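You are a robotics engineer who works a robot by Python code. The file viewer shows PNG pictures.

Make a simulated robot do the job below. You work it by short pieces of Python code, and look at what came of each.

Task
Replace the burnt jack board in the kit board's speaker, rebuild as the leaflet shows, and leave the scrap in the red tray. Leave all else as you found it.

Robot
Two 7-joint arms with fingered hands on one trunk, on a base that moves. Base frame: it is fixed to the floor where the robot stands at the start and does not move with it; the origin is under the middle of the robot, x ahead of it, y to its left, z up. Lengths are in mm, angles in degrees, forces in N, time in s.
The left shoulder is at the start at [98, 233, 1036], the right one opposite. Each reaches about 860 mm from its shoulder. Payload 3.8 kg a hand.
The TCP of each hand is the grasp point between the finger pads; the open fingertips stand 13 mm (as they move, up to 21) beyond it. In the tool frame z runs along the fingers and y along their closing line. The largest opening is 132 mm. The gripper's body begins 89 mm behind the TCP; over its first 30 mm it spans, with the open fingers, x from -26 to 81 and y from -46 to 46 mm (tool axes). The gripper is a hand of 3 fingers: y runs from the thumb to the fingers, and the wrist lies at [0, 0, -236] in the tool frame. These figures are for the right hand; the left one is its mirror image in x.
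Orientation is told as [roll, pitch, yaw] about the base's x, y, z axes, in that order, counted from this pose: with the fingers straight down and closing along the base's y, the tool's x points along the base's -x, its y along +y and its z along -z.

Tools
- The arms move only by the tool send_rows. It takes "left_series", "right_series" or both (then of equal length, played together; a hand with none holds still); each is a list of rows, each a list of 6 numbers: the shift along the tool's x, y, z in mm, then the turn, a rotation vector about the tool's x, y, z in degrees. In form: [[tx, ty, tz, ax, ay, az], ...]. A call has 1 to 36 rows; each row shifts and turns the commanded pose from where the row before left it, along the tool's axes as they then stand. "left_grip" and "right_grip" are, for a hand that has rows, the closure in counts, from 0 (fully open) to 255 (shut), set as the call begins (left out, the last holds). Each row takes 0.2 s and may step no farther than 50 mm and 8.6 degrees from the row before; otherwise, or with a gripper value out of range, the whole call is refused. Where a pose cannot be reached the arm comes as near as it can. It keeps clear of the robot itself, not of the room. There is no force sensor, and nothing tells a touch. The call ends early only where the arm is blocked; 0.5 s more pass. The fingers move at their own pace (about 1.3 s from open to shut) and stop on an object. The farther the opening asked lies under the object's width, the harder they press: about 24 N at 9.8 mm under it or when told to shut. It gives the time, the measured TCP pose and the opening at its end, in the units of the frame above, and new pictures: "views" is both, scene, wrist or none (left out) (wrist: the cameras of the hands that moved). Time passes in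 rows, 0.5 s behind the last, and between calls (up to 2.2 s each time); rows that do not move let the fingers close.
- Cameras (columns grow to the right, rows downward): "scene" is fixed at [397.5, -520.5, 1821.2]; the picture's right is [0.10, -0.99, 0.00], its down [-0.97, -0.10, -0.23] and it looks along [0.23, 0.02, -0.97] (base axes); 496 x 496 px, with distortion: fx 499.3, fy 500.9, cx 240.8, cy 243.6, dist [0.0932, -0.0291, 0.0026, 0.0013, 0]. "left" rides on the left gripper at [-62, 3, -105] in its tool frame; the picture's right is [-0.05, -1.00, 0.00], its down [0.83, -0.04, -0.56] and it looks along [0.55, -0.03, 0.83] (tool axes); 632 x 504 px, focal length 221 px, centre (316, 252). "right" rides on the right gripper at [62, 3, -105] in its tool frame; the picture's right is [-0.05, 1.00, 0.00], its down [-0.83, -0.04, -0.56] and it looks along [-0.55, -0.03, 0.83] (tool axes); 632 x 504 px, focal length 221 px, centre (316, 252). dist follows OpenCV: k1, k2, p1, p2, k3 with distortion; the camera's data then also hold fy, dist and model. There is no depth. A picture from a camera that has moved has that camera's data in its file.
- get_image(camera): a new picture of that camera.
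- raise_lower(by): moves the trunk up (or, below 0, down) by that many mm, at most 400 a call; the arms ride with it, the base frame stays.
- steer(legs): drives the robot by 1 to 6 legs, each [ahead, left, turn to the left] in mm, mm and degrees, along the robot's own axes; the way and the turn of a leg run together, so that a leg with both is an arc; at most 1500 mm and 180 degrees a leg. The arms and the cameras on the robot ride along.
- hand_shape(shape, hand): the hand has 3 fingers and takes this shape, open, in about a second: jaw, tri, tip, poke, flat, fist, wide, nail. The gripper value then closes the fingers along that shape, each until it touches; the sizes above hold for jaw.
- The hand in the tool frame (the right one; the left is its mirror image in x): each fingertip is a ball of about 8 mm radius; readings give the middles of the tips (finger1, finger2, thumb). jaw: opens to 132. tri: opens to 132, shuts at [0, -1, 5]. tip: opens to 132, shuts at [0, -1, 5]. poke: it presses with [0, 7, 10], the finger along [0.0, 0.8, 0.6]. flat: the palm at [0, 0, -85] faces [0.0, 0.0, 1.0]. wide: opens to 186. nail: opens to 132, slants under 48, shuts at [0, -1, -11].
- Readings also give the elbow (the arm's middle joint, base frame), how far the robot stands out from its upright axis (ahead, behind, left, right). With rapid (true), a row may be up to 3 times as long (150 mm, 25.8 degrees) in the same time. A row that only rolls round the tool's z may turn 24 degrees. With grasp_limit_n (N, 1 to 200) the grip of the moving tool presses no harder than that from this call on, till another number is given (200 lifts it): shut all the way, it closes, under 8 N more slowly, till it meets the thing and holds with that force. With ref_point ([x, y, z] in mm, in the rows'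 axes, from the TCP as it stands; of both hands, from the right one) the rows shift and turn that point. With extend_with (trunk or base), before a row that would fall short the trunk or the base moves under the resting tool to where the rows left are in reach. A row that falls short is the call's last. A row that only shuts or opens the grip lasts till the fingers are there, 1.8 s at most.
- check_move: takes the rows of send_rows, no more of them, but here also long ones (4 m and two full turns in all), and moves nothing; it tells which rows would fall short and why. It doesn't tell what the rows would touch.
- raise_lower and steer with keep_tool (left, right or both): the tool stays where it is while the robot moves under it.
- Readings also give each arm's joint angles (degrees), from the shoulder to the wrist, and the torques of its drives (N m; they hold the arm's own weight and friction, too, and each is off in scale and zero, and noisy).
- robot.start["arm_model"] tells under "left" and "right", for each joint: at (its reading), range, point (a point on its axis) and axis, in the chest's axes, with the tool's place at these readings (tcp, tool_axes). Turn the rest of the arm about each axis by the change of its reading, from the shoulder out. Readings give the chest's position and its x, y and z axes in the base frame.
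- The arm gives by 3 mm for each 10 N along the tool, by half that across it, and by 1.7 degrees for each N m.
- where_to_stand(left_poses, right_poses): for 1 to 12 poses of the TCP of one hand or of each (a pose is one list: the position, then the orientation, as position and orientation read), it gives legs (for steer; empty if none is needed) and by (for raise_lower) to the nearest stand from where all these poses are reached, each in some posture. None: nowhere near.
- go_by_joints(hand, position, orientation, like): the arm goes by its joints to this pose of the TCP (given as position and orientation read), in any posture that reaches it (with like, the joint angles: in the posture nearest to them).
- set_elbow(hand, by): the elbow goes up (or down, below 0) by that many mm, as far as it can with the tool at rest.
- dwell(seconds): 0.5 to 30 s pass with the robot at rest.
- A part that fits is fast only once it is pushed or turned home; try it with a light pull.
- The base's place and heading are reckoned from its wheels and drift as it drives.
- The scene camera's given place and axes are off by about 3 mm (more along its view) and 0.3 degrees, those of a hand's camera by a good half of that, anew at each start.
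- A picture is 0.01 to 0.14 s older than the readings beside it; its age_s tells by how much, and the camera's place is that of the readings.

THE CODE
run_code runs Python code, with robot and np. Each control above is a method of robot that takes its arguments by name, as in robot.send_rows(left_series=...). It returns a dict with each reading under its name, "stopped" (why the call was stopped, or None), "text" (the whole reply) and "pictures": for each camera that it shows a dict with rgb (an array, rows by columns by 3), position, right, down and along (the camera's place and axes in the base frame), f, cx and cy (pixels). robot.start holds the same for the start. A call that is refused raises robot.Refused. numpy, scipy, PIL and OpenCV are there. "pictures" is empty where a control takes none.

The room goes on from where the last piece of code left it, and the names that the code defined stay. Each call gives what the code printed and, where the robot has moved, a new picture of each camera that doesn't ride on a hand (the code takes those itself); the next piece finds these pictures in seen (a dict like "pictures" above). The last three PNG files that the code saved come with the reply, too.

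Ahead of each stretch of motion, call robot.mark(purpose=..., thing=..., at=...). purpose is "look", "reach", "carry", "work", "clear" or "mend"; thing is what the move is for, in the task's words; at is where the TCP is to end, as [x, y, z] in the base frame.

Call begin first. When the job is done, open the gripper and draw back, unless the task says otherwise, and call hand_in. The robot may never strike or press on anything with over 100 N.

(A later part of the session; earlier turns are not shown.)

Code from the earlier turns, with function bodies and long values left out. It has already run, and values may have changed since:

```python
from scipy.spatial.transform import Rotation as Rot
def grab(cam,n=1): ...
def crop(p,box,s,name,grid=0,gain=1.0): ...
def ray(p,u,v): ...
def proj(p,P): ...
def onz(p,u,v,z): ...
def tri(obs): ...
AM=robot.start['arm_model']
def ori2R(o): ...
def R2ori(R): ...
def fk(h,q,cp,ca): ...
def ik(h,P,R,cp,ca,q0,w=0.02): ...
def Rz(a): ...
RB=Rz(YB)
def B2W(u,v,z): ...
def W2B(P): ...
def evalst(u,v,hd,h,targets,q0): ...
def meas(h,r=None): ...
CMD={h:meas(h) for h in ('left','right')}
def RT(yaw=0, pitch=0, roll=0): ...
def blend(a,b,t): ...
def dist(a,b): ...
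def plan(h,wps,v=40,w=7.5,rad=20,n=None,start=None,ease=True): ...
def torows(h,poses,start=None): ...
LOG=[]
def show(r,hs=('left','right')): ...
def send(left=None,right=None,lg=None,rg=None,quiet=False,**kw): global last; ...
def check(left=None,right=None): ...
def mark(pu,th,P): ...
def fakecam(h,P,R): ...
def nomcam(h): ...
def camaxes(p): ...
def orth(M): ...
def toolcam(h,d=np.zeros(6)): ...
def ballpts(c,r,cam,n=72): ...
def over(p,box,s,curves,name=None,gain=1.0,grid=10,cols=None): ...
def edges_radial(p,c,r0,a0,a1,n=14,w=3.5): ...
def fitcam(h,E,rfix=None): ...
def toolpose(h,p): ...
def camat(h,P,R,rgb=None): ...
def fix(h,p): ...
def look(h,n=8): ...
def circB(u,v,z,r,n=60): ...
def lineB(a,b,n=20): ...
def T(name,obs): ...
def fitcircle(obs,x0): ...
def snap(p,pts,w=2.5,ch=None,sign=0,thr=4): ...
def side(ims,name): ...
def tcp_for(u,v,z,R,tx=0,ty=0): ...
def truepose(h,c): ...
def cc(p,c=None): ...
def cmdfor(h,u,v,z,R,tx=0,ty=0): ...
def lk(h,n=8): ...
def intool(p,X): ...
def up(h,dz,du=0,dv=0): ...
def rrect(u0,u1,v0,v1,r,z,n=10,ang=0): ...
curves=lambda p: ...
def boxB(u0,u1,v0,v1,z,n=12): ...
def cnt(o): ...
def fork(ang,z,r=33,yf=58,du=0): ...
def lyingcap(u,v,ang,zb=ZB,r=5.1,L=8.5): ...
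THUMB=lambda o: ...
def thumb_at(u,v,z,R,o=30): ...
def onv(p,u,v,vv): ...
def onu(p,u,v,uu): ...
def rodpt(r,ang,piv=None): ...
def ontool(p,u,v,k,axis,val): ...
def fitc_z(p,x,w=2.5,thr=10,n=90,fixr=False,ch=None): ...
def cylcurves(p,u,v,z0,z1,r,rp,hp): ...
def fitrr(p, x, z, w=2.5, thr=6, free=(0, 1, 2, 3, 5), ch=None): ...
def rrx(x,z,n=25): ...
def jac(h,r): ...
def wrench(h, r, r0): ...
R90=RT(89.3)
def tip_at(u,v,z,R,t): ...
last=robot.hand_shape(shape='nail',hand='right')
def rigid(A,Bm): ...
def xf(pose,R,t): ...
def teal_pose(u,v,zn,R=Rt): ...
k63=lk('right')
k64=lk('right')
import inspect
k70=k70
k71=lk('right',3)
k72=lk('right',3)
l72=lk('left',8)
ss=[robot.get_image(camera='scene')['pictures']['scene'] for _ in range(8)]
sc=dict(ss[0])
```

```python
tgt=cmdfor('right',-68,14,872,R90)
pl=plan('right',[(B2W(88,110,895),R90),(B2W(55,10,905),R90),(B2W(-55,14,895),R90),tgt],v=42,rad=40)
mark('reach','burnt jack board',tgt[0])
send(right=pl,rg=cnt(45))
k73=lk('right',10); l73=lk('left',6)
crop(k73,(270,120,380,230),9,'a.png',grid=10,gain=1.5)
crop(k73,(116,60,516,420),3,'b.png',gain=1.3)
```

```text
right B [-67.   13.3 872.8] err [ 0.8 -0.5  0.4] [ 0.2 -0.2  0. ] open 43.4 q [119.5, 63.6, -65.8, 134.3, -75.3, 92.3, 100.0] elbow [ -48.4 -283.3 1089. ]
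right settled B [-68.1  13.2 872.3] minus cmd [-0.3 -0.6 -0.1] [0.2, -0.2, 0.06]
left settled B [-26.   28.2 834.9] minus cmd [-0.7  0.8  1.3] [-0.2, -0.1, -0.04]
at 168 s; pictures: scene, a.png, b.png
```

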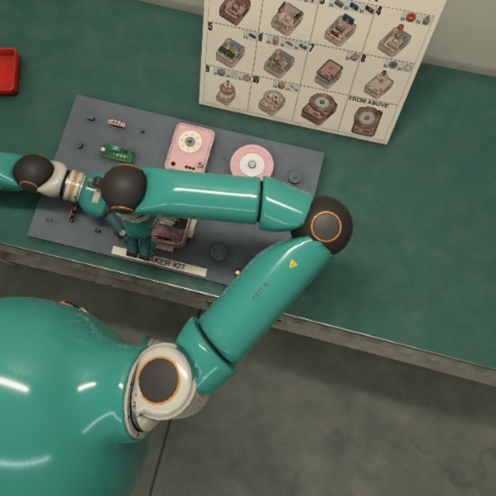

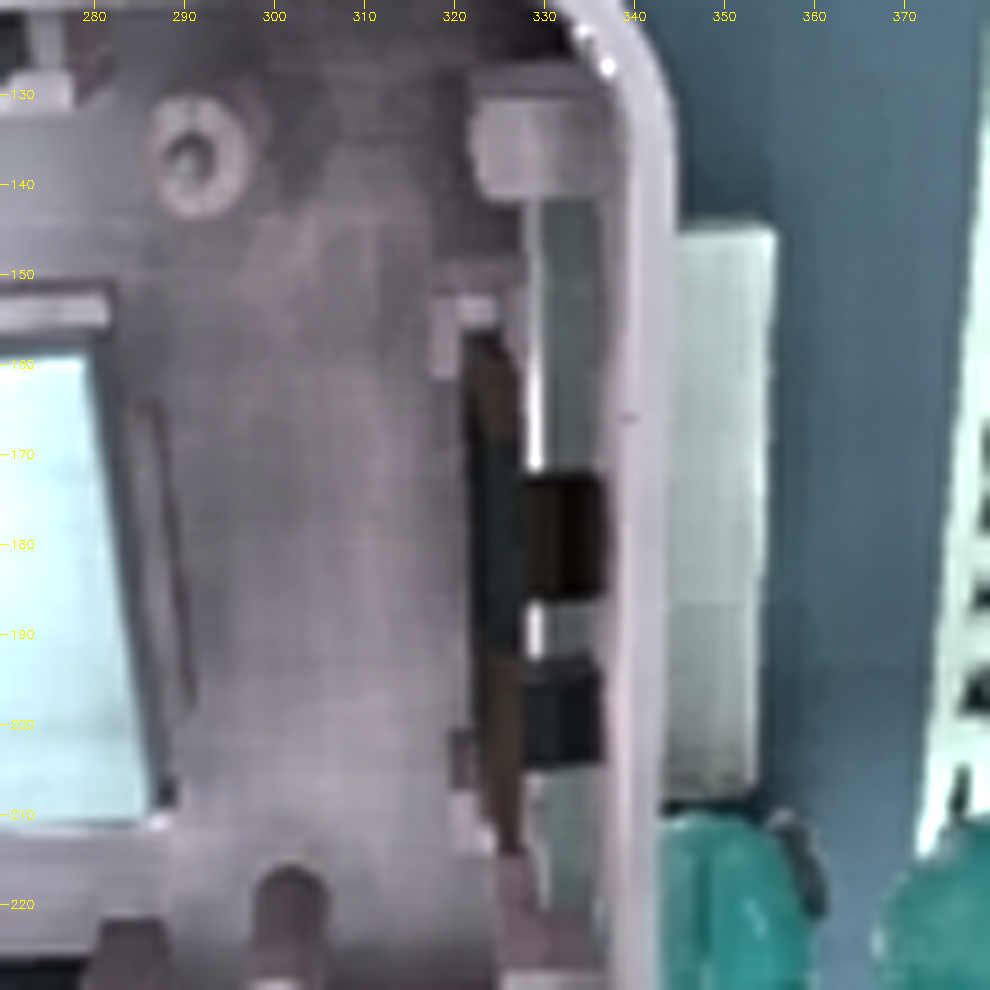

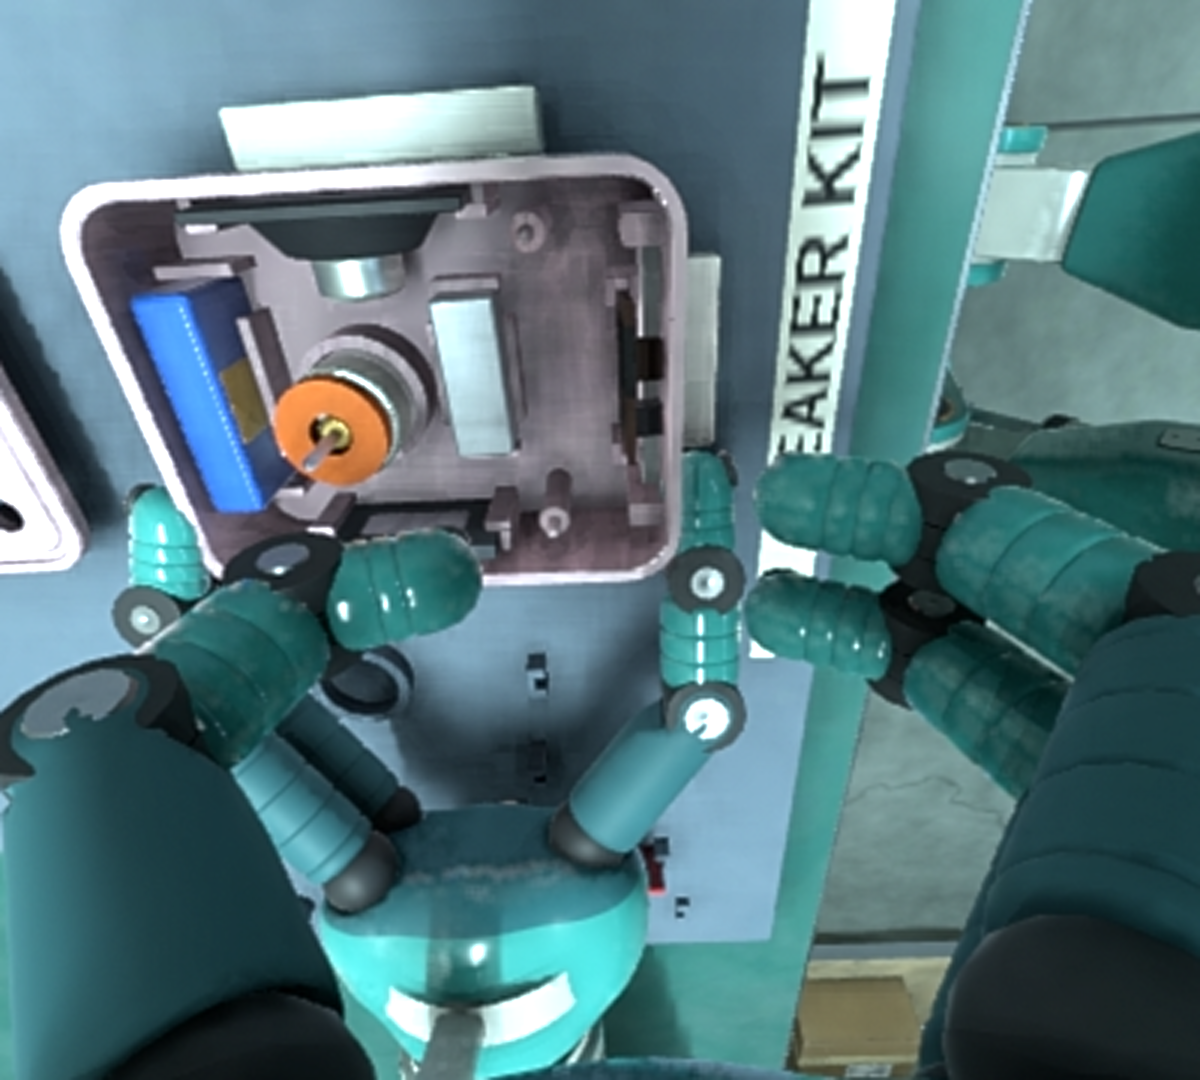

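```python
T('top -v',[(k73,325.5,160),(l73,384.3,188.7)])
T('top +v',[(k73,326,214.3),(l73,393,226.5)])
T('burn edge',[(k73,326,192.3),(l73,389,208.5)])
T('supp -v inner back',[(k73,322.8,141.3),(l73,381,180)])
T('supp -v outer back',[(k73,322,130.5),(l73,380,174.7)])
T('supp +v inner back',[(k73,325.3,227.5),(l73,395.3,239.3)])
T('slot -v outer back',[(k73,317.6,152.5),(l73,374.2,194.8)])
T('slot -v inner back',[(k73,317.8,161),(l73,375,200)])
T('slot +v inner back',[(k73,320,207.5),(l73,381.3,232.7)])
T('usb -v front',[(k73,336.5,172.5),(l73,396,201)])
T('usb +v front',[(k73,336.5,185.5),(l73,398,209)])
T('jack -v front',[(k73,336,194),(l73,400,213.5)])
T('jack +v front',[(k73,336,204.5),(l73,402,221)])
T('dowel -v',[(k73,290.3,137.5),(l73,357,167)])
T('dowel +v',[(k73,300.7,234),(l73,366,235)])
for y in (150,170,190,210):
    print('rim in/out',y,W2B(onz(k73,338.3,y,849.3)) if False else onz(k73,338.3,y,849.3), onz(k73,344,y,849.3))
side([crop(k73,(305,145,345,245),11,None,grid=5,gain=2.0),crop(l73,(365,165,420,255),12,None,grid=5,gain=1.8)[:1100]],'a.png')
```

```text
top -v [-73.2 -20.5 837.6] [0.6, 0.6]
top +v [-72.3  14.6 838.1] [0.6, 0.6]
burn edge [-72.8  -0.7 837.9] [0.7, 0.7]
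supp -v inner back [-72.3 -30.6 837.2] [0.3, 0.3]
supp -v outer back [-72.2 -36.2 837.7] [0.2, 0.2]
supp +v inner back [-71.5  24.6 838.5] [0.6, 0.6]
slot -v outer back [-68.8 -23.6 829.6] [0.6, 0.6]
slot -v inner back [-68.7 -18.5 829.3] [0.5, 0.5]
slot +v inner back [-68.2  12.7 830.1] [0.8, 0.8]
usb -v front [-80.2 -12.  834.8] [0.4, 0.4]
usb +v front [-80.   -3.9 835.1] [0.6, 0.6]
jack -v front [-79.6   1.4 836.3] [0.4, 0.4]
jack +v front [-79.4   8.5 836.8] [0.6, 0.6]
dowel -v [-54.4 -34.4 843.8] [0.4, 0.4]
dowel +v [-53.9  26.4 843. ] [0.6, 0.6]
rim in/out 150 [ 604.3 -357.6  849.3] [ 601.3 -357.   849.3]
rim in/out 170 [ 605.9 -347.2  849.3] [ 602.7 -346.6  849.3]
rim in/out 190 [ 607.6 -335.8  849.3] [ 604.2 -335.2  849.3]
rim in/out 210 [ 609.4 -323.2  849.3] [ 605.9 -322.5  849.3]
at 168 s; pictures: a.png
```

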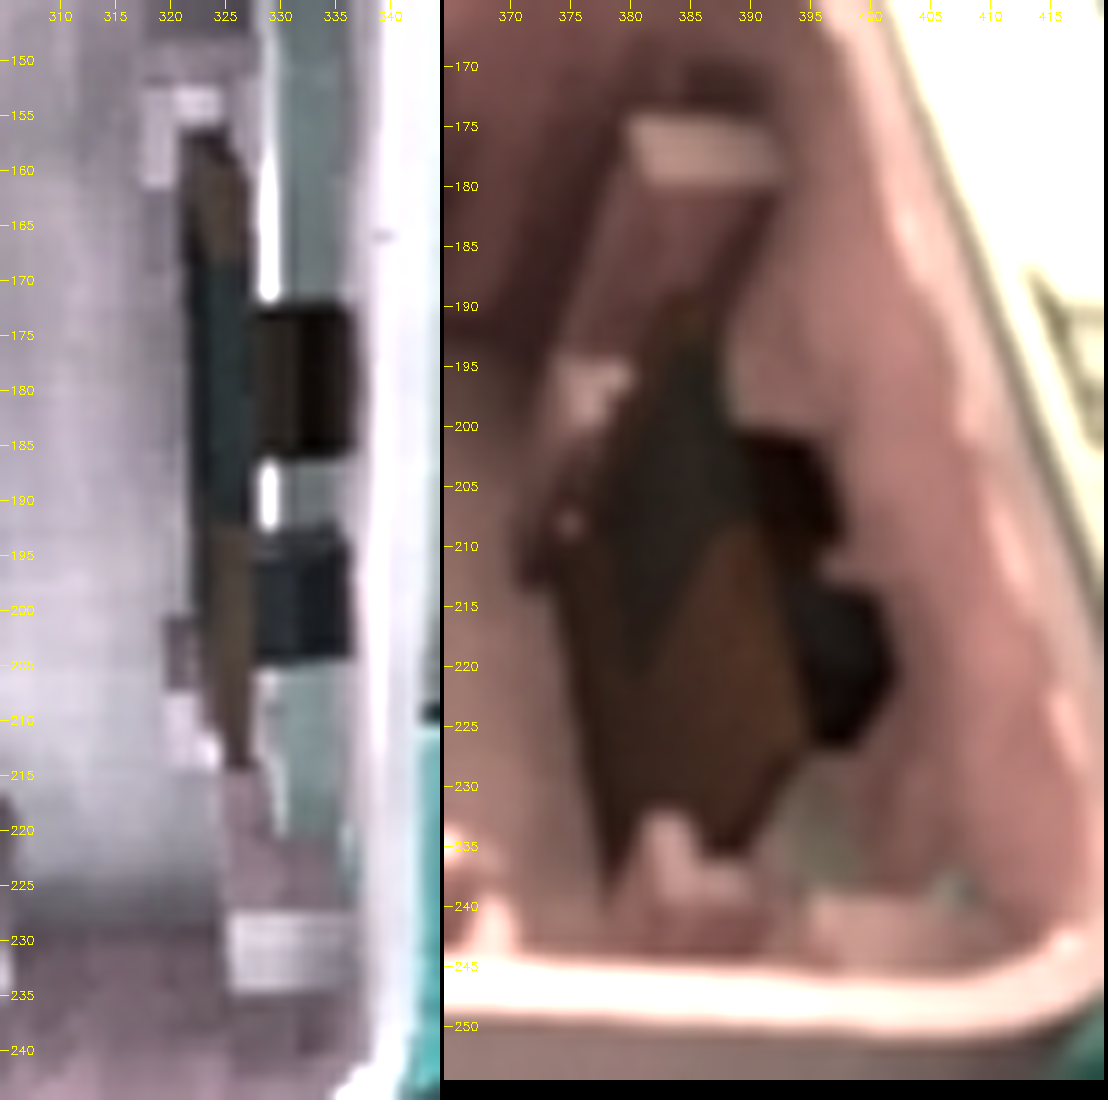

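```python
print(last['right_fingertips'],last['right_opening'])
side([crop(k73,(330,200,380,260),14,None,grid=5,gain=1.1),crop(k73,(145,212,195,272),14,None,grid=5,gain=1.1)],'a.png')
crop(l73,(250,60,500,260),6,'b.png',grid=10,gain=1.1)
for y in (150,170,190,210):
    print('rim in/out',y,W2B(onz(k73,338.3,y,849.3)), W2B(onz(k73,344,y,849.3)))
for nm,x,y,z in [('top back',324.6,170,837.8),('top front',327.4,170,837.8),('top back',324.6,210,837.8),('top front',327.3,210,837.8),('bottom back',321,170,815.5),('bottom back',322,195,815.5),('slot back in',320.6,158,829.6),('slot end in',322,156.3,829.6)]:
    print(nm,W2B(onz(k73,x,y,z)))
T('bottom +v back',[(k73,322,200.5),(l73,378.3,240)])
print(W2B(onu(l73,374,213,-71.8)),W2B(onu(l73,376.3,228,-71.8)),W2B(onu(l73,378,240,-71.8)))
```

```text
[[11.6, 30.8, -9.5], [-11.1, 31.0, -9.9], [0.4, -32.0, -12.7]] 43.4
rim in/out 150 [-80.6 -27.3 849.3] [-83.7 -27.1 849.3]
rim in/out 170 [-80.6 -16.8 849.3] [-83.8 -16.6 849.3]
rim in/out 190 [-80.5  -5.3 849.3] [-83.9  -5.1 849.3]
rim in/out 210 [-80.4   7.4 849.3] [-84.    7.7 849.3]
top back [-73.1 -14.6 837.8]
top front [-74.8 -14.4 837.8]
top back [-72.   11.8 837.8]
top front [-73.9  11.9 837.8]
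bottom back [-71.   -9.4 815.5]
bottom back [-70.9   9.  815.5]
slot back in [-71.  -20.1 829.6]
slot end in [-71.9 -21.  829.6]
bottom +v back [-69.6  10.9 820.8] [1.2, 1.2]
[-797.6  209.5  814.3] [-799.6  223.7  813.1] [-801.1  234.1  812. ]
at 168 s; pictures: a.png, b.png
```

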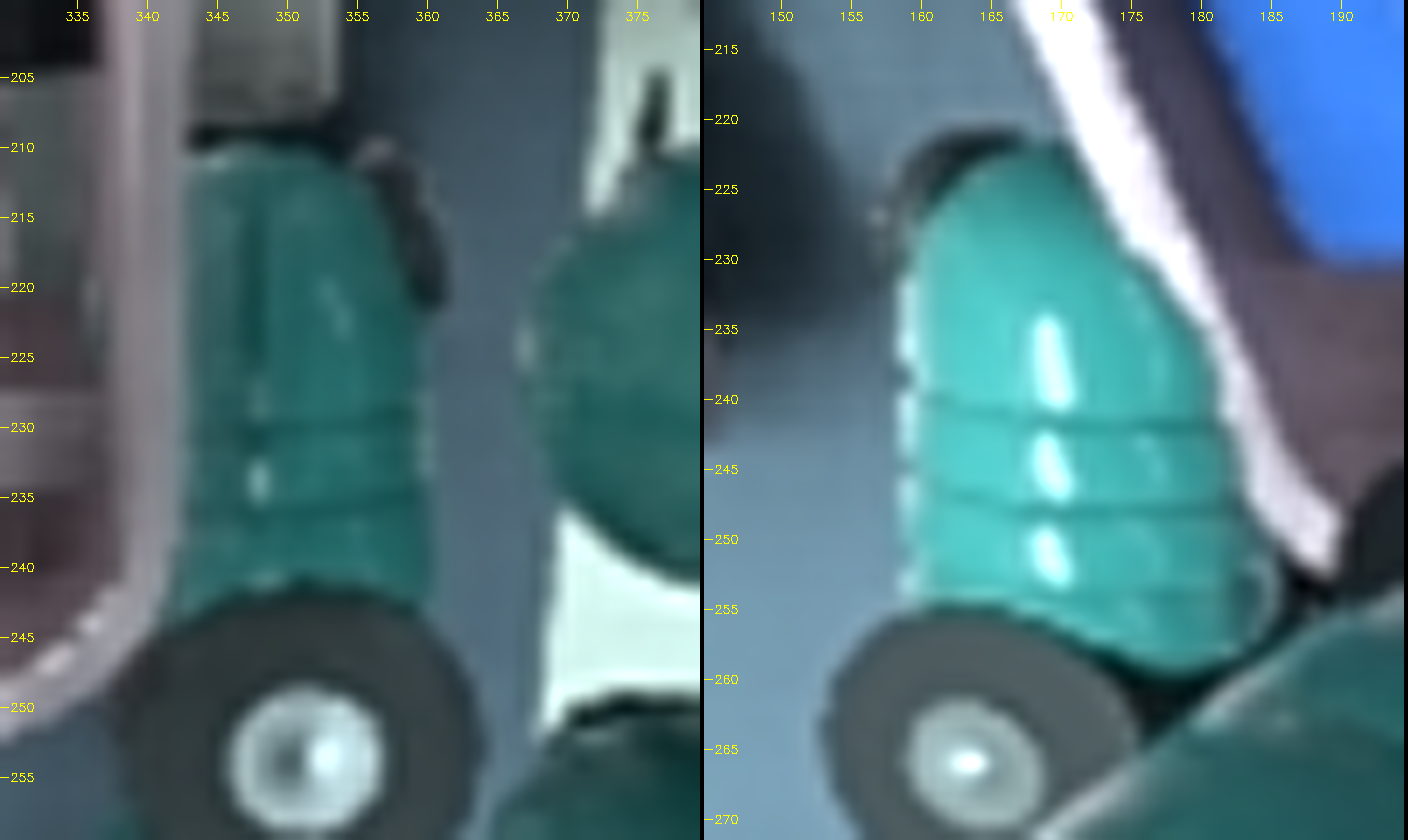

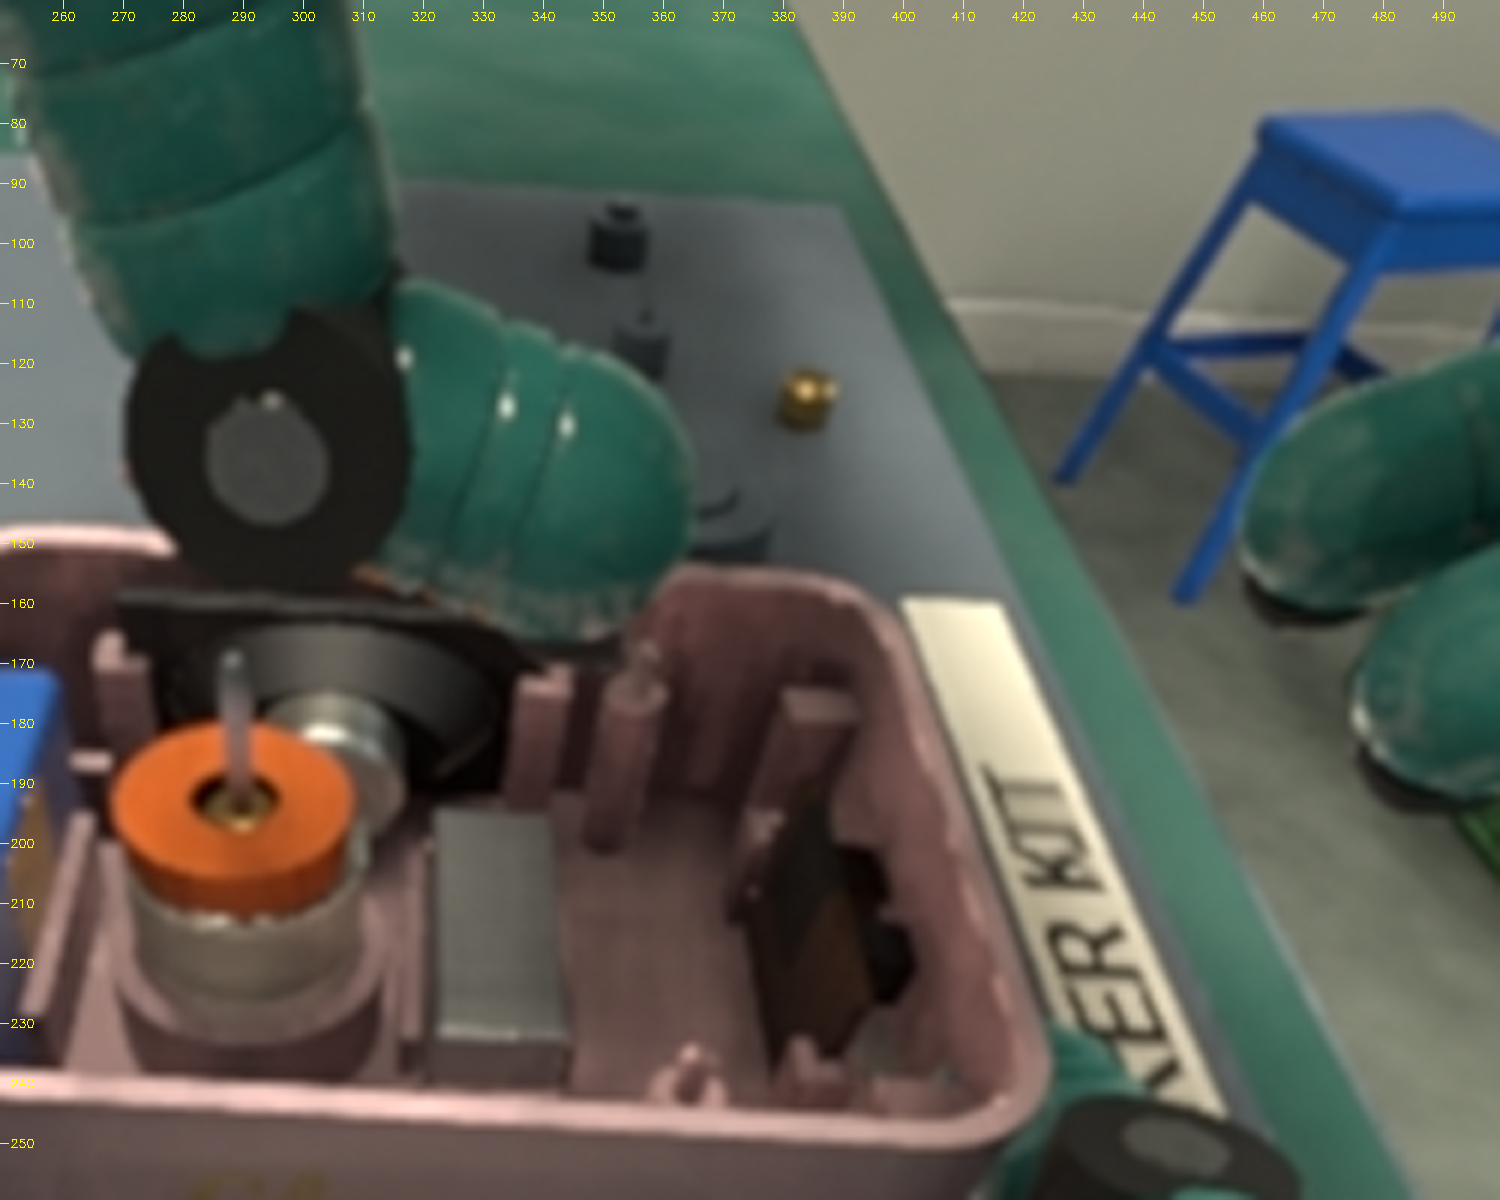

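```python
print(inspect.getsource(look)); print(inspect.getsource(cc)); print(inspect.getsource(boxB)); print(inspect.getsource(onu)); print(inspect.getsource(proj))
l73r=look('left',20); k73=lk('right',30); l73=lk('left',30)
print(W2B(l73r['position']),W2B(l73['position']))
def seg(a,b,n=12): return np.array([B2W(*(np.array(a)+(np.array(b)-np.array(a))*t)) for t in np.linspace(0,1,n)])
def quad(ps,n=12): return np.vstack([seg(ps[i],ps[(i+1)%len(ps)],n) for i in range(len(ps))])
def pj(p,X): return np.array([proj(p,x) for x in X])
back=quad([(-73.1,-20.7,837.8),(-72,15,837.8),(-71,15,816),(-71,-20.7,816)],20)
vert=quad([(-72,-20.7,837.8),(-71.6,15,837.8),(-71.6,15,816),(-72,-20.7,816)],20)
side([over(k73,(305,145,345,235),12,[pj(k73,back),pj(k73,vert)],None,2.0,5),over(l73,(365,165,420,255),12,[pj(l73,back),pj(l73,vert)],None,1.8,5),over(l73r,(365,165,420,255),12,[pj(l73r,back),pj(l73r,vert)],None,1.8,5)],'a.png')
```

```text
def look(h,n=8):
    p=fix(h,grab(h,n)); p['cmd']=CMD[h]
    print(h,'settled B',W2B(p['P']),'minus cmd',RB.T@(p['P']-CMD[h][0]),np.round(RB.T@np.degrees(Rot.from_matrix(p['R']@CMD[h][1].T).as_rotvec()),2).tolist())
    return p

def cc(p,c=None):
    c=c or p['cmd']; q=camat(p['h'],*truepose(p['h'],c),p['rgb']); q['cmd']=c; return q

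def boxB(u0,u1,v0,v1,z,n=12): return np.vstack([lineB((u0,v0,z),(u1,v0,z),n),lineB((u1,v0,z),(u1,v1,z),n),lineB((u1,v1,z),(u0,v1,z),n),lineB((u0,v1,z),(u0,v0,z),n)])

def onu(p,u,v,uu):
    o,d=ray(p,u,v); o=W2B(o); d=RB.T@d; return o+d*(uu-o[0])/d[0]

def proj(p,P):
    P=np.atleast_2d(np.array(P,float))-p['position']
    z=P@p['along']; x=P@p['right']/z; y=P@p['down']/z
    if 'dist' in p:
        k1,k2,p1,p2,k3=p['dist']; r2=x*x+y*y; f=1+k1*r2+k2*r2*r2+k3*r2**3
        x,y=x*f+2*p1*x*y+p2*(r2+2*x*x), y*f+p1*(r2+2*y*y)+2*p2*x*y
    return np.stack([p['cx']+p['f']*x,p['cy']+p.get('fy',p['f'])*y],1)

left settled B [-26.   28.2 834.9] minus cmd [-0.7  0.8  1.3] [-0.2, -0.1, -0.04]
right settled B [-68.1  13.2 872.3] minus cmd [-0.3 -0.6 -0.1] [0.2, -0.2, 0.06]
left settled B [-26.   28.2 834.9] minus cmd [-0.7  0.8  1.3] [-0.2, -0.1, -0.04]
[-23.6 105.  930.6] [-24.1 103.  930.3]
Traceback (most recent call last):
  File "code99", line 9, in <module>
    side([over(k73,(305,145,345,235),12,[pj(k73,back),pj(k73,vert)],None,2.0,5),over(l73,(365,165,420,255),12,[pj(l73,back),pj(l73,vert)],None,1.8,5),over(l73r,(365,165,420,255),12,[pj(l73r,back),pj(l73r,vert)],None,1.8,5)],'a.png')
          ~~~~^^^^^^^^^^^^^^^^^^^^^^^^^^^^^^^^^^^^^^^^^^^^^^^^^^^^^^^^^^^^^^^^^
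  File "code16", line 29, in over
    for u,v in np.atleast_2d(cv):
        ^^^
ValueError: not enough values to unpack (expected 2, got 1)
at 168 s; pictures: none, as the robot has not moved
```

```python
pj=proj
side([over(k73,(305,145,345,235),12,[pj(k73,back),pj(k73,vert)],None,2.0,5),over(l73,(365,165,420,255),12,[pj(l73,back),pj(l73,vert)],None,1.8,5),over(l73r,(365,165,420,255),12,[pj(l73r,back),pj(l73r,vert)],None,1.8,5)],'a.png')
# gamma-brightened views
def gam(p,g=0.55):
    q=dict(p); q['rgb']=(255*(p['rgb']/255.)**g); return q
side([crop(gam(k73),(305,145,345,235),12,None,5),crop(gam(l73),(365,165,420,255),12,None,5)],'b.png')
```

```text
at 168 s; pictures: a.png, b.png
```

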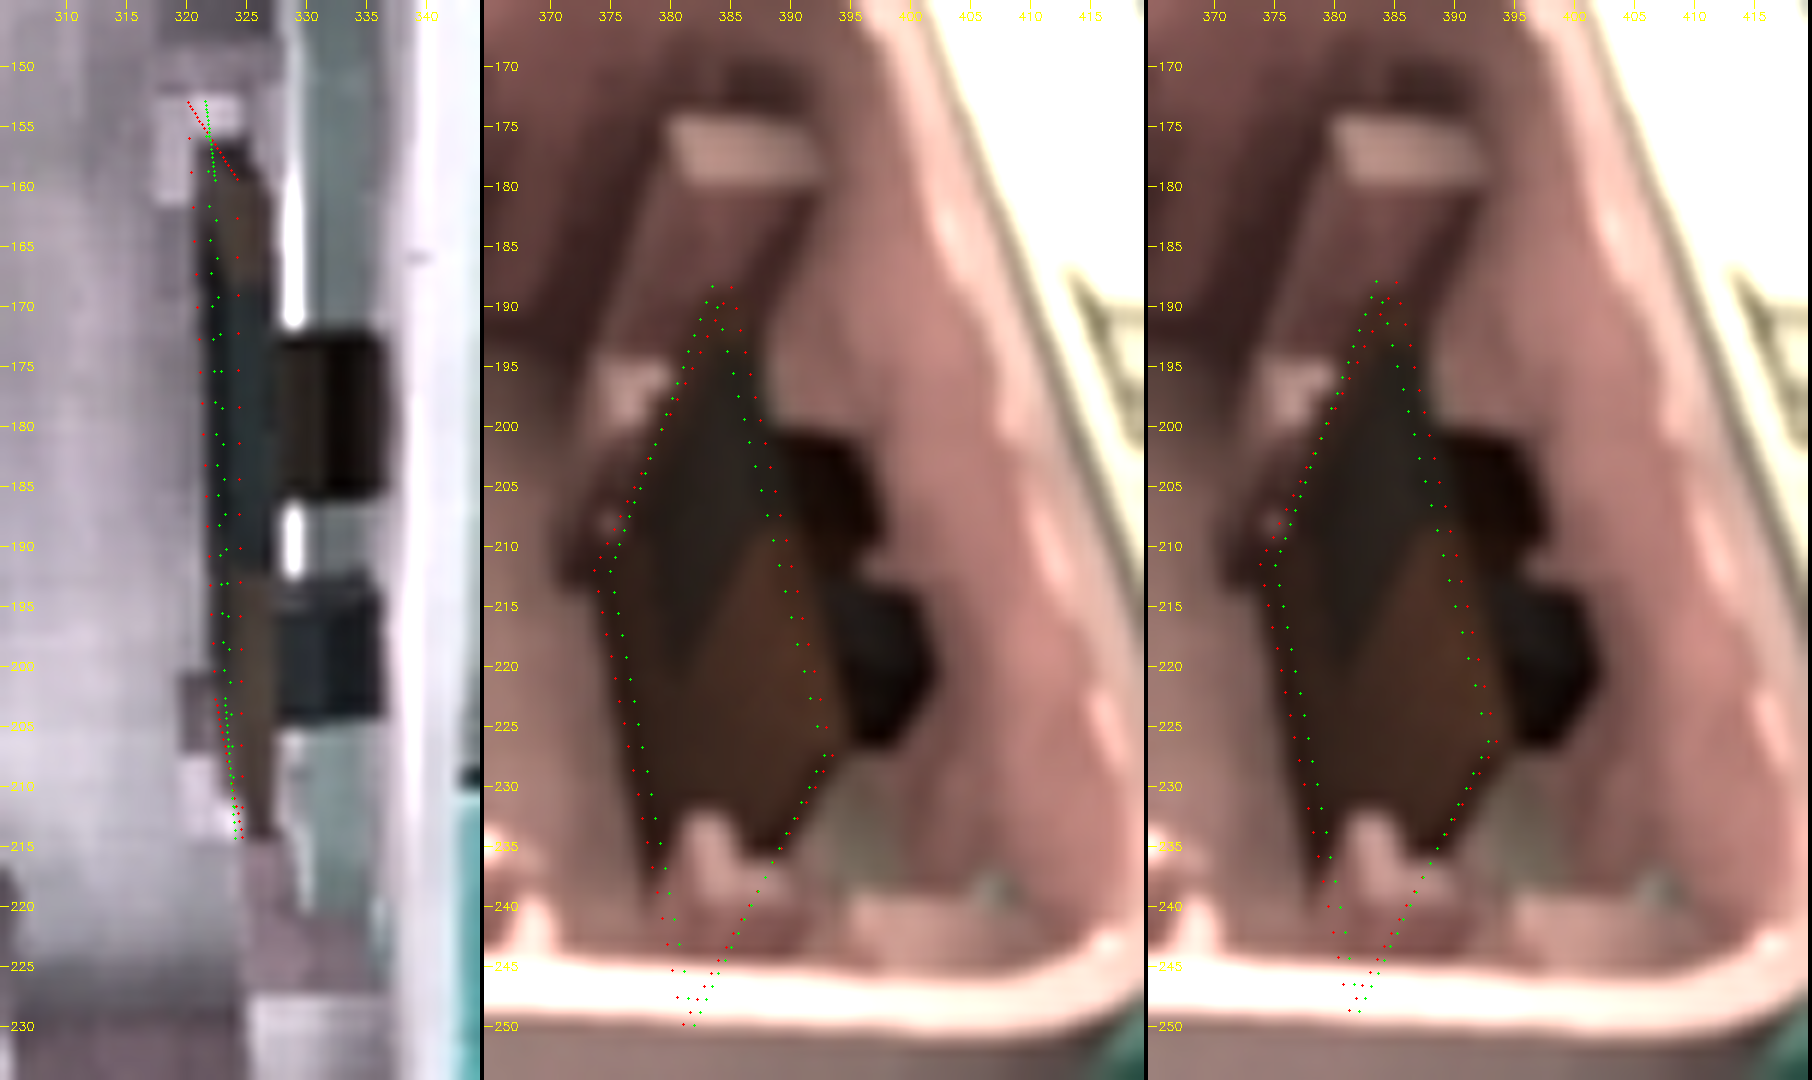

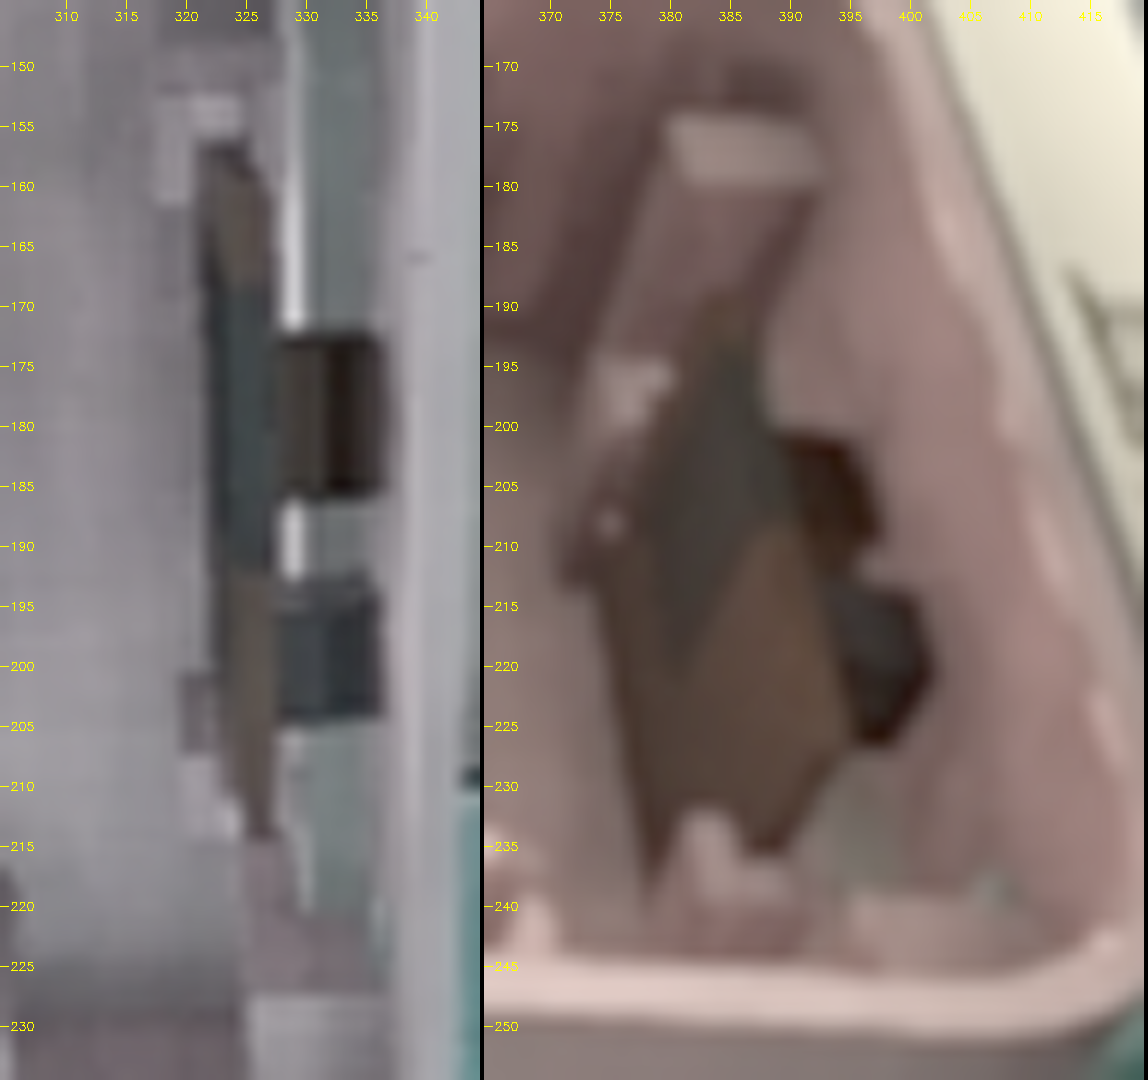

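```python
am=robot.start['arm_model']
for h in ('left','right'):
    print(h,[j['range'] for j in (am[h]['joints'] if 'joints' in am[h] else am[h])] if not isinstance(am[h],dict) or 'joints' in am[h] else am[h].keys())
ss=[robot.get_image(camera='scene')['pictures']['scene'] for _ in range(6)]
sc=dict(ss[0]); sc['rgb']=np.mean([s['rgb'] for s in ss],0).astype(np.uint8)
crop(sc,(0,35,60,110),10,'a.png',grid=5)
for x,y in [(19.5,49),(18.5,94),(0,47),(0,94)]: print(x,y,W2B(onz(sc,x,y,830)))
```

```text
left dict_keys(['at', 'range', 'point', 'axis', 'slides', 'tcp', 'tool_axes'])
right dict_keys(['at', 'range', 'point', 'axis', 'slides', 'tcp', 'tool_axes'])
19.5 49 [268.2 411.6 830. ]
18.5 94 [166.2 379.5 830. ]
0 47 [261.9 453.1 830. ]
0 94 [156.3 416.6 830. ]
at 168 s; pictures: a.png
```

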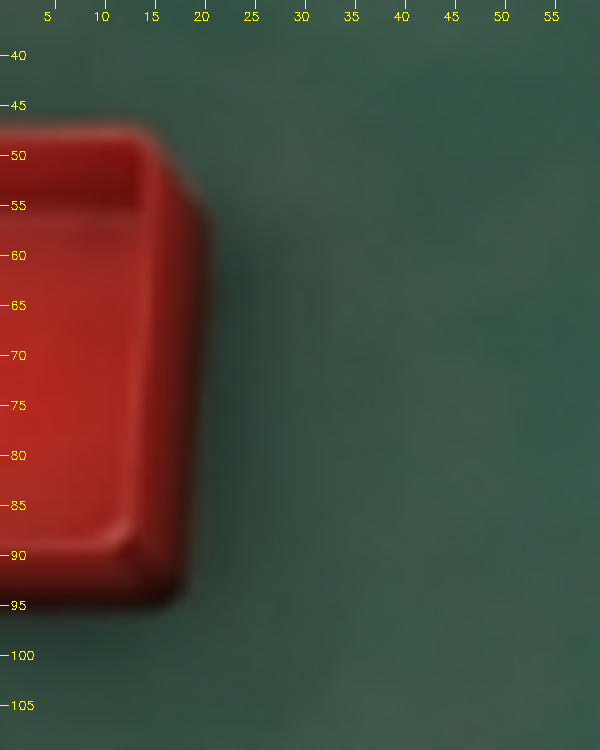

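```python
for z in (820,830,840):
    print(z,W2B(onz(sc,15.5,47.5,z)),W2B(onz(sc,13,89.5,z)))
print('base',W2B(onz(sc,21,55,800)),W2B(onz(sc,18.3,95,800)))
cp=np.array(last['chest position']); ca=np.array(last['chest axes'])
print(AM['right']['range'])
qr=np.array(last['right_joint angles']); ql=np.array(last['left_joint angles'])
for h,q in (('right',qr),('left',ql)): print(h,'shoulder',W2B(fk(h,q,cp,ca)[2][1]),'elbow',W2B(fk(h,q,cp,ca)[2][3]))
for yaw,pi,ro in [(193,0,0),(193,20,20),(193,30,30),(193,35,40),(150,35,40),(193,45,45)]:
    q,e=ik('right',B2W(190,425,850),RT(yaw,pi,ro),cp,ca,qr); print('right',yaw,pi,ro,q.round(),round(e,1))
for yaw in (167,193,13,-13,103,-77):
    q,e=ik('left',B2W(-66,-3,840),RT(yaw),cp,ca,ql); print('left at speaker',yaw,q.round(),round(e,1))
    q,e=ik('left',B2W(200,450,830),RT(yaw),cp,ca,ql); print('left at tray',yaw,q.round(),round(e,1))
```

```text
820 [274.7 427.4 820. ] [177.6 400.1 820. ]
830 [269.4 421.  830. ] [173.2 393.9 830. ]
840 [264.  414.5 840. ] [168.8 387.8 840. ]
base [270.9 422.8 800. ] [176.8 397.2 800. ]
[[-66.0, 170.0], [-23.0, 147.0], [-147.0, 147.0], [2.0, 144.0], [-164.0, 164.0], [-115.0, 115.0], [-172.0, 172.0]]
right shoulder [-321.1 -120.8 1032.1] elbow [ -47.7 -284.8 1088.3]
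left shoulder [-331.5  351.1 1019.4] elbow [-97.2 540.4 900.5]
right 193 0 0 [136. -12. -85.  11. -76.  80. -51.] 99.2
right 193 20 20 [134. -13. -81.  11. -85.  62. -45.] 11.6
right 193 30 30 [ 131.    2.  -87.   47. -104.   50.  -11.] 0.1
right 193 35 40 [ 132.    8.  -95.   61. -118.   40.   15.] 0.0
right 150 35 40 [ 128.    8.  -89.   61. -123.   43.   55.] 0.0
right 193 45 45 [ 133.    6. -101.   66. -139.   44.   42.] 0.0
left at speaker 167 [ 120.   20.  -67.  104.  -90.   99. -172.] 13.4
left at tray 167 [ 151.   65. -147.  118. -124.   39. -172.] 205.4
left at speaker 193 [ 128.   23.  -75.  102.  -83.   89. -151.] 0.0
left at tray 193 [ 155.   66. -147.  113. -100.   42. -172.] 160.1
left at speaker 13 [137.  24. -84. 102. -76.  79.  27.] 0.0
left at tray 13 [108.  69. -67.  71. -88.  93. -51.] 0.0
left at speaker -13 [135.  24. -82. 102. -77.  82.   2.] 0.0
left at tray -13 [108.  69. -67.  71. -88.  93. -77.] 0.0
left at speaker 103 [ 170.   -2. -147.   81. -164.  -53. -133.] 92.1
left at tray 103 [ 113.   45. -147.    2. -164.  -99. -172.] 199.1
left at speaker -77 [131.  23. -78. 102. -80.  86. -61.] 0.0
left at tray -77 [ 107.   69.  -67.   71.  -88.   94. -141.] 0.0
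at 168 s; pictures: none, as the robot has not moved
```

```python
PL,RL=l73r['P'],l73r['R']
def onplane(p,x,y,P,R,tx):
    o,d=ray(p,x,y); o=R.T@(o-P); d=R.T@d; return o+d*(tx-o[0])/d[0]
print('thumb nail tip',onplane(k73,356,209.6,PL,RL,0).round(1),'tip inner',onplane(k73,354.5,210.5,PL,RL,0).round(1),'nail root',onplane(k73,360.3,221.5,PL,RL,0).round(1),'ball end',onplane(k73,348,209.7,PL,RL,0).round(1),'ball outer',onplane(k73,359.3,224,PL,RL,0).round(1),'hub',onplane(k73,351.3,254,PL,RL,-9.5).round(1))
sph=lambda c,r,p:(lambda d:np.array([c+r*(np.cos(a)*np.cross(d,[0,0,1])/np.linalg.norm(np.cross(d,[0,0,1]))+np.sin(a)*np.cross(d,np.cross(d,[0,0,1]))/np.linalg.norm(np.cross(d,[0,0,1]))) for a in np.linspace(0,2*np.pi,40)]))((c-p['position'])/np.linalg.norm(c-p['position']))
cT=PL+RL@np.array([0,-61.4,4.2]); cF=PL+RL@np.array([-12,60.2,4.4])
a=over(gam(k73,0.8),(330,200,380,260),14,[proj(k73,sph(cT,8.6,k73))],None,1.0,5)
b=over(gam(k73,0.8),(145,212,195,272),14,[proj(k73,sph(cF,8,k73))],None,1.0,5)
side([a,b],'a.png')
Pr,Rr=truepose('right',CMD['right'])
tp=[np.array(t) for t in [[12,30.9,-9.7],[-12,30.9,-9.7],[0,-32,-12.6]]]
side([over(gam(l73,0.7),(260,95,380,185),8,[proj(l73,sph(Pr+Rr@tp[2],8.6,l73))],None,1.0,10),over(gam(l73,0.7),(445,105,565,215),8,[proj(l73,sph(Pr+Rr@tp[0],8,l73)),proj(l73,sph(Pr+Rr@tp[1],8,l73))],None,1.0,10)[:720+160]],'b.png')
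```

```text
thumb nail tip [  0.  -68.8  13. ] tip inner [  0.  -67.7  12.4] nail root [  0.  -71.8   4.3] ball end [  0.  -63.   13.3] ball outer [  0.  -71.    2.5] hub [ -9.5 -63.5 -17.3]
at 168 s; pictures: a.png, b.png
```

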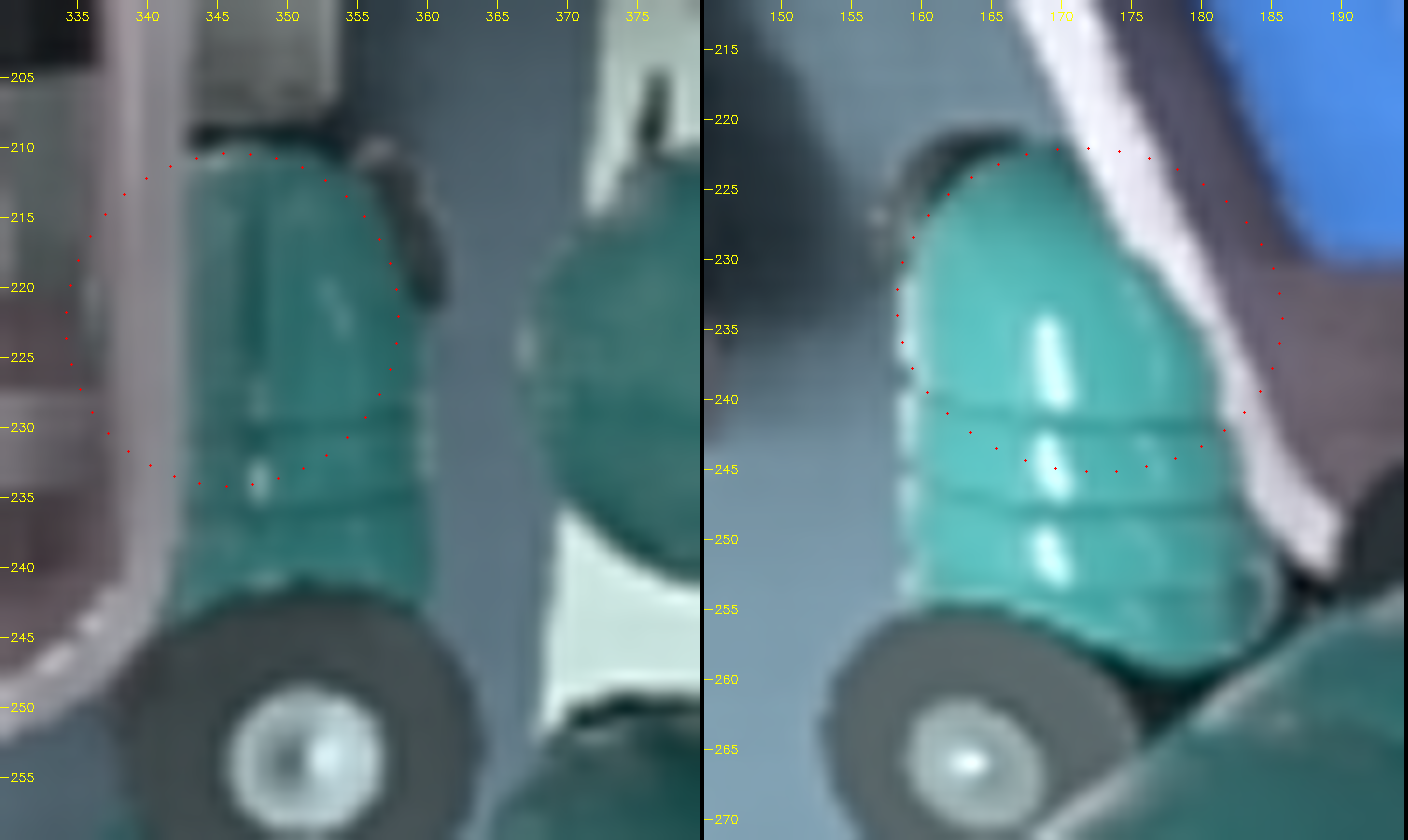

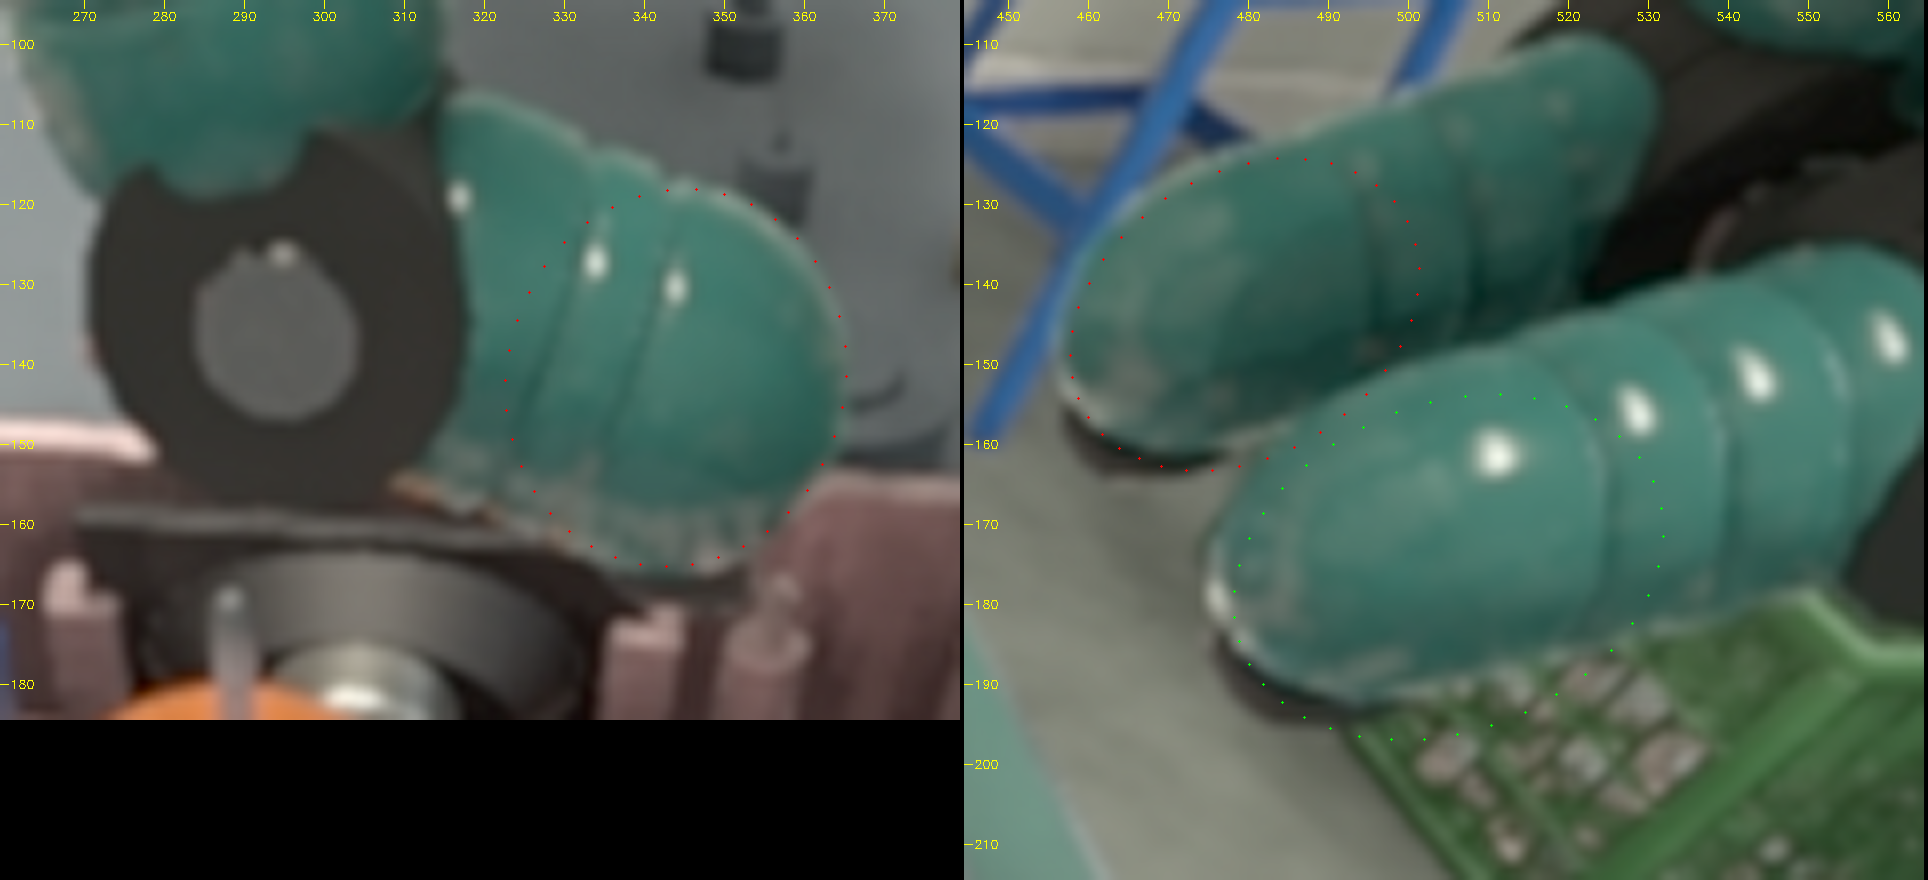

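```python
def jawpts(o):
    yf=8+o/2; yt=-9-o/2; st=np.radians(21+(33-o)*.33); sf=np.radians(30+(33-o)*.33)
    d={'T':np.array([0,yt,3.8]),'F2':np.array([-12,yf,4.7]),'F1':np.array([12,yf,4.7])}
    d['Tk']=d['T']+22*np.array([0,-np.sin(st),-np.cos(st)]); d['F2k']=d['F2']+22*np.array([0,np.sin(sf),-np.cos(sf)]); d['F1k']=d['F2k']+[24,0,0]
    d['Tn']=d['T']+np.array([0,-(6.8*np.cos(st)-8.6*np.sin(st)),8.6*np.cos(st)+6.8*np.sin(st)])
    d['F2n']=d['F2']+np.array([0,(6.8*np.cos(sf)-7.6*np.sin(sf)),7.6*np.cos(sf)+6.8*np.sin(sf)]); d['F1n']=d['F2n']+[24,0,0]
    return d
Em=np.array([-74.2,-20.9,837.8]); Ep=np.array([-72.7,15.0,837.8])
def hookpose(Em,Ep,pitch,eng,ot=1.8,of=1.8):
    L=np.linalg.norm(Ep-Em)
    for o in np.arange(8,25,0.1):
        d=jawpts(o); ct=d['Tn']+[-ot,-.3,-.3]; cf=d['F2n']+[of,.3,-.3]
        if np.linalg.norm(ct-cf)>=L: break
    dl=np.degrees(np.arctan2(ct[0]-cf[0],cf[1]-ct[1])); by=-np.degrees(np.arctan2(Ep[0]-Em[0],Ep[1]-Em[1]))
    R=RB@Rot.from_euler('z',by,degrees=True).as_matrix()@RB.T@RT(180+dl,pitch)
    P=B2W(*((Em+Ep)/2-[0,0,eng]))-R@((ct+cf)/2)
    return P,R,o,dl,ct,cf
P,Rh,o_,dl,ct,cf=hookpose(Em,Ep,24,2.2)
print(W2B(P),o_,dl,W2B(P+Rh@ct),W2B(P+Rh@cf))
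for oo in (o_,21):
    print(oo,{k:W2B(P+Rh@v).tolist() for k,v in jawpts(oo).items()})
print('cam',W2B(P+Rh@[62,3,-105]),'bracket',W2B(P+Rh@[81,-20,-89]),W2B(P+Rh@[0,-50,-89]))
q,e=ik('right',P,Rh,cp,ca,qr); print(q.round(),e)
```

```text
[-73.7  -2.6 851.2] 14.299999999999978 13.485971047276347 [-72.8  15.  835.7] [-74.1 -20.9 835.5]
14.299999999999978 {'T': [-74.97429131694958, 13.201576969615374, 846.2274378137001], 'F2': [-79.98447827288248, -19.853536196115527, 843.6279147291087], 'F1': [-58.44886004509062, -15.151495157876273, 853.1204358705924], 'Tk': [-84.65871368786932, 23.383986966405942, 863.1546493383102], 'F2k': [-84.96496217386171, -32.282775553049014, 861.0838245913916], 'F1k': [-63.42934394606984, -27.580734514809762, 870.5763457328752], 'Tn': [-70.96879508593862, 15.099929073612039, 836.1998628709431], 'F2n': [-75.68737567352247, -21.010116924888084, 834.4520098544708], 'F1n': [-54.1517574457306, -16.308075886648826, 843.9445309959544]}
21 {'T': [-75.55137733277924, 16.486162158544616, 845.9096771065629], 'F2': [-79.4073922570528, -23.13812138504477, 843.945675436246], 'F1': [-57.87177402926094, -18.43608034680557, 853.4381965777297], 'Tk': [-85.25602053687815, 25.92722664970371, 863.2499828003766], 'F2k': [-84.70576706489027, -34.877817775718036, 861.7812228921131], 'F1k': [-63.170148837098516, -30.175776737478795, 871.2737440335967], 'Tn': [-71.6536232621067, 18.791357767099857, 835.9250095401962], 'F2n': [-75.06178136251182, -24.677064213816763, 834.8491199934964], 'F1n': [-53.526163134719944, -19.975023175577565, 844.34164113498]}
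cam [-60.3   8.4 972. ] bracket [-40.7  34.4 962.7] [-118.5   48.   927.8]
[106.  50. -54. 144. -98. 115.  12.] 38.64668159220472
at 168 s; pictures: none, as the robot has not moved
```

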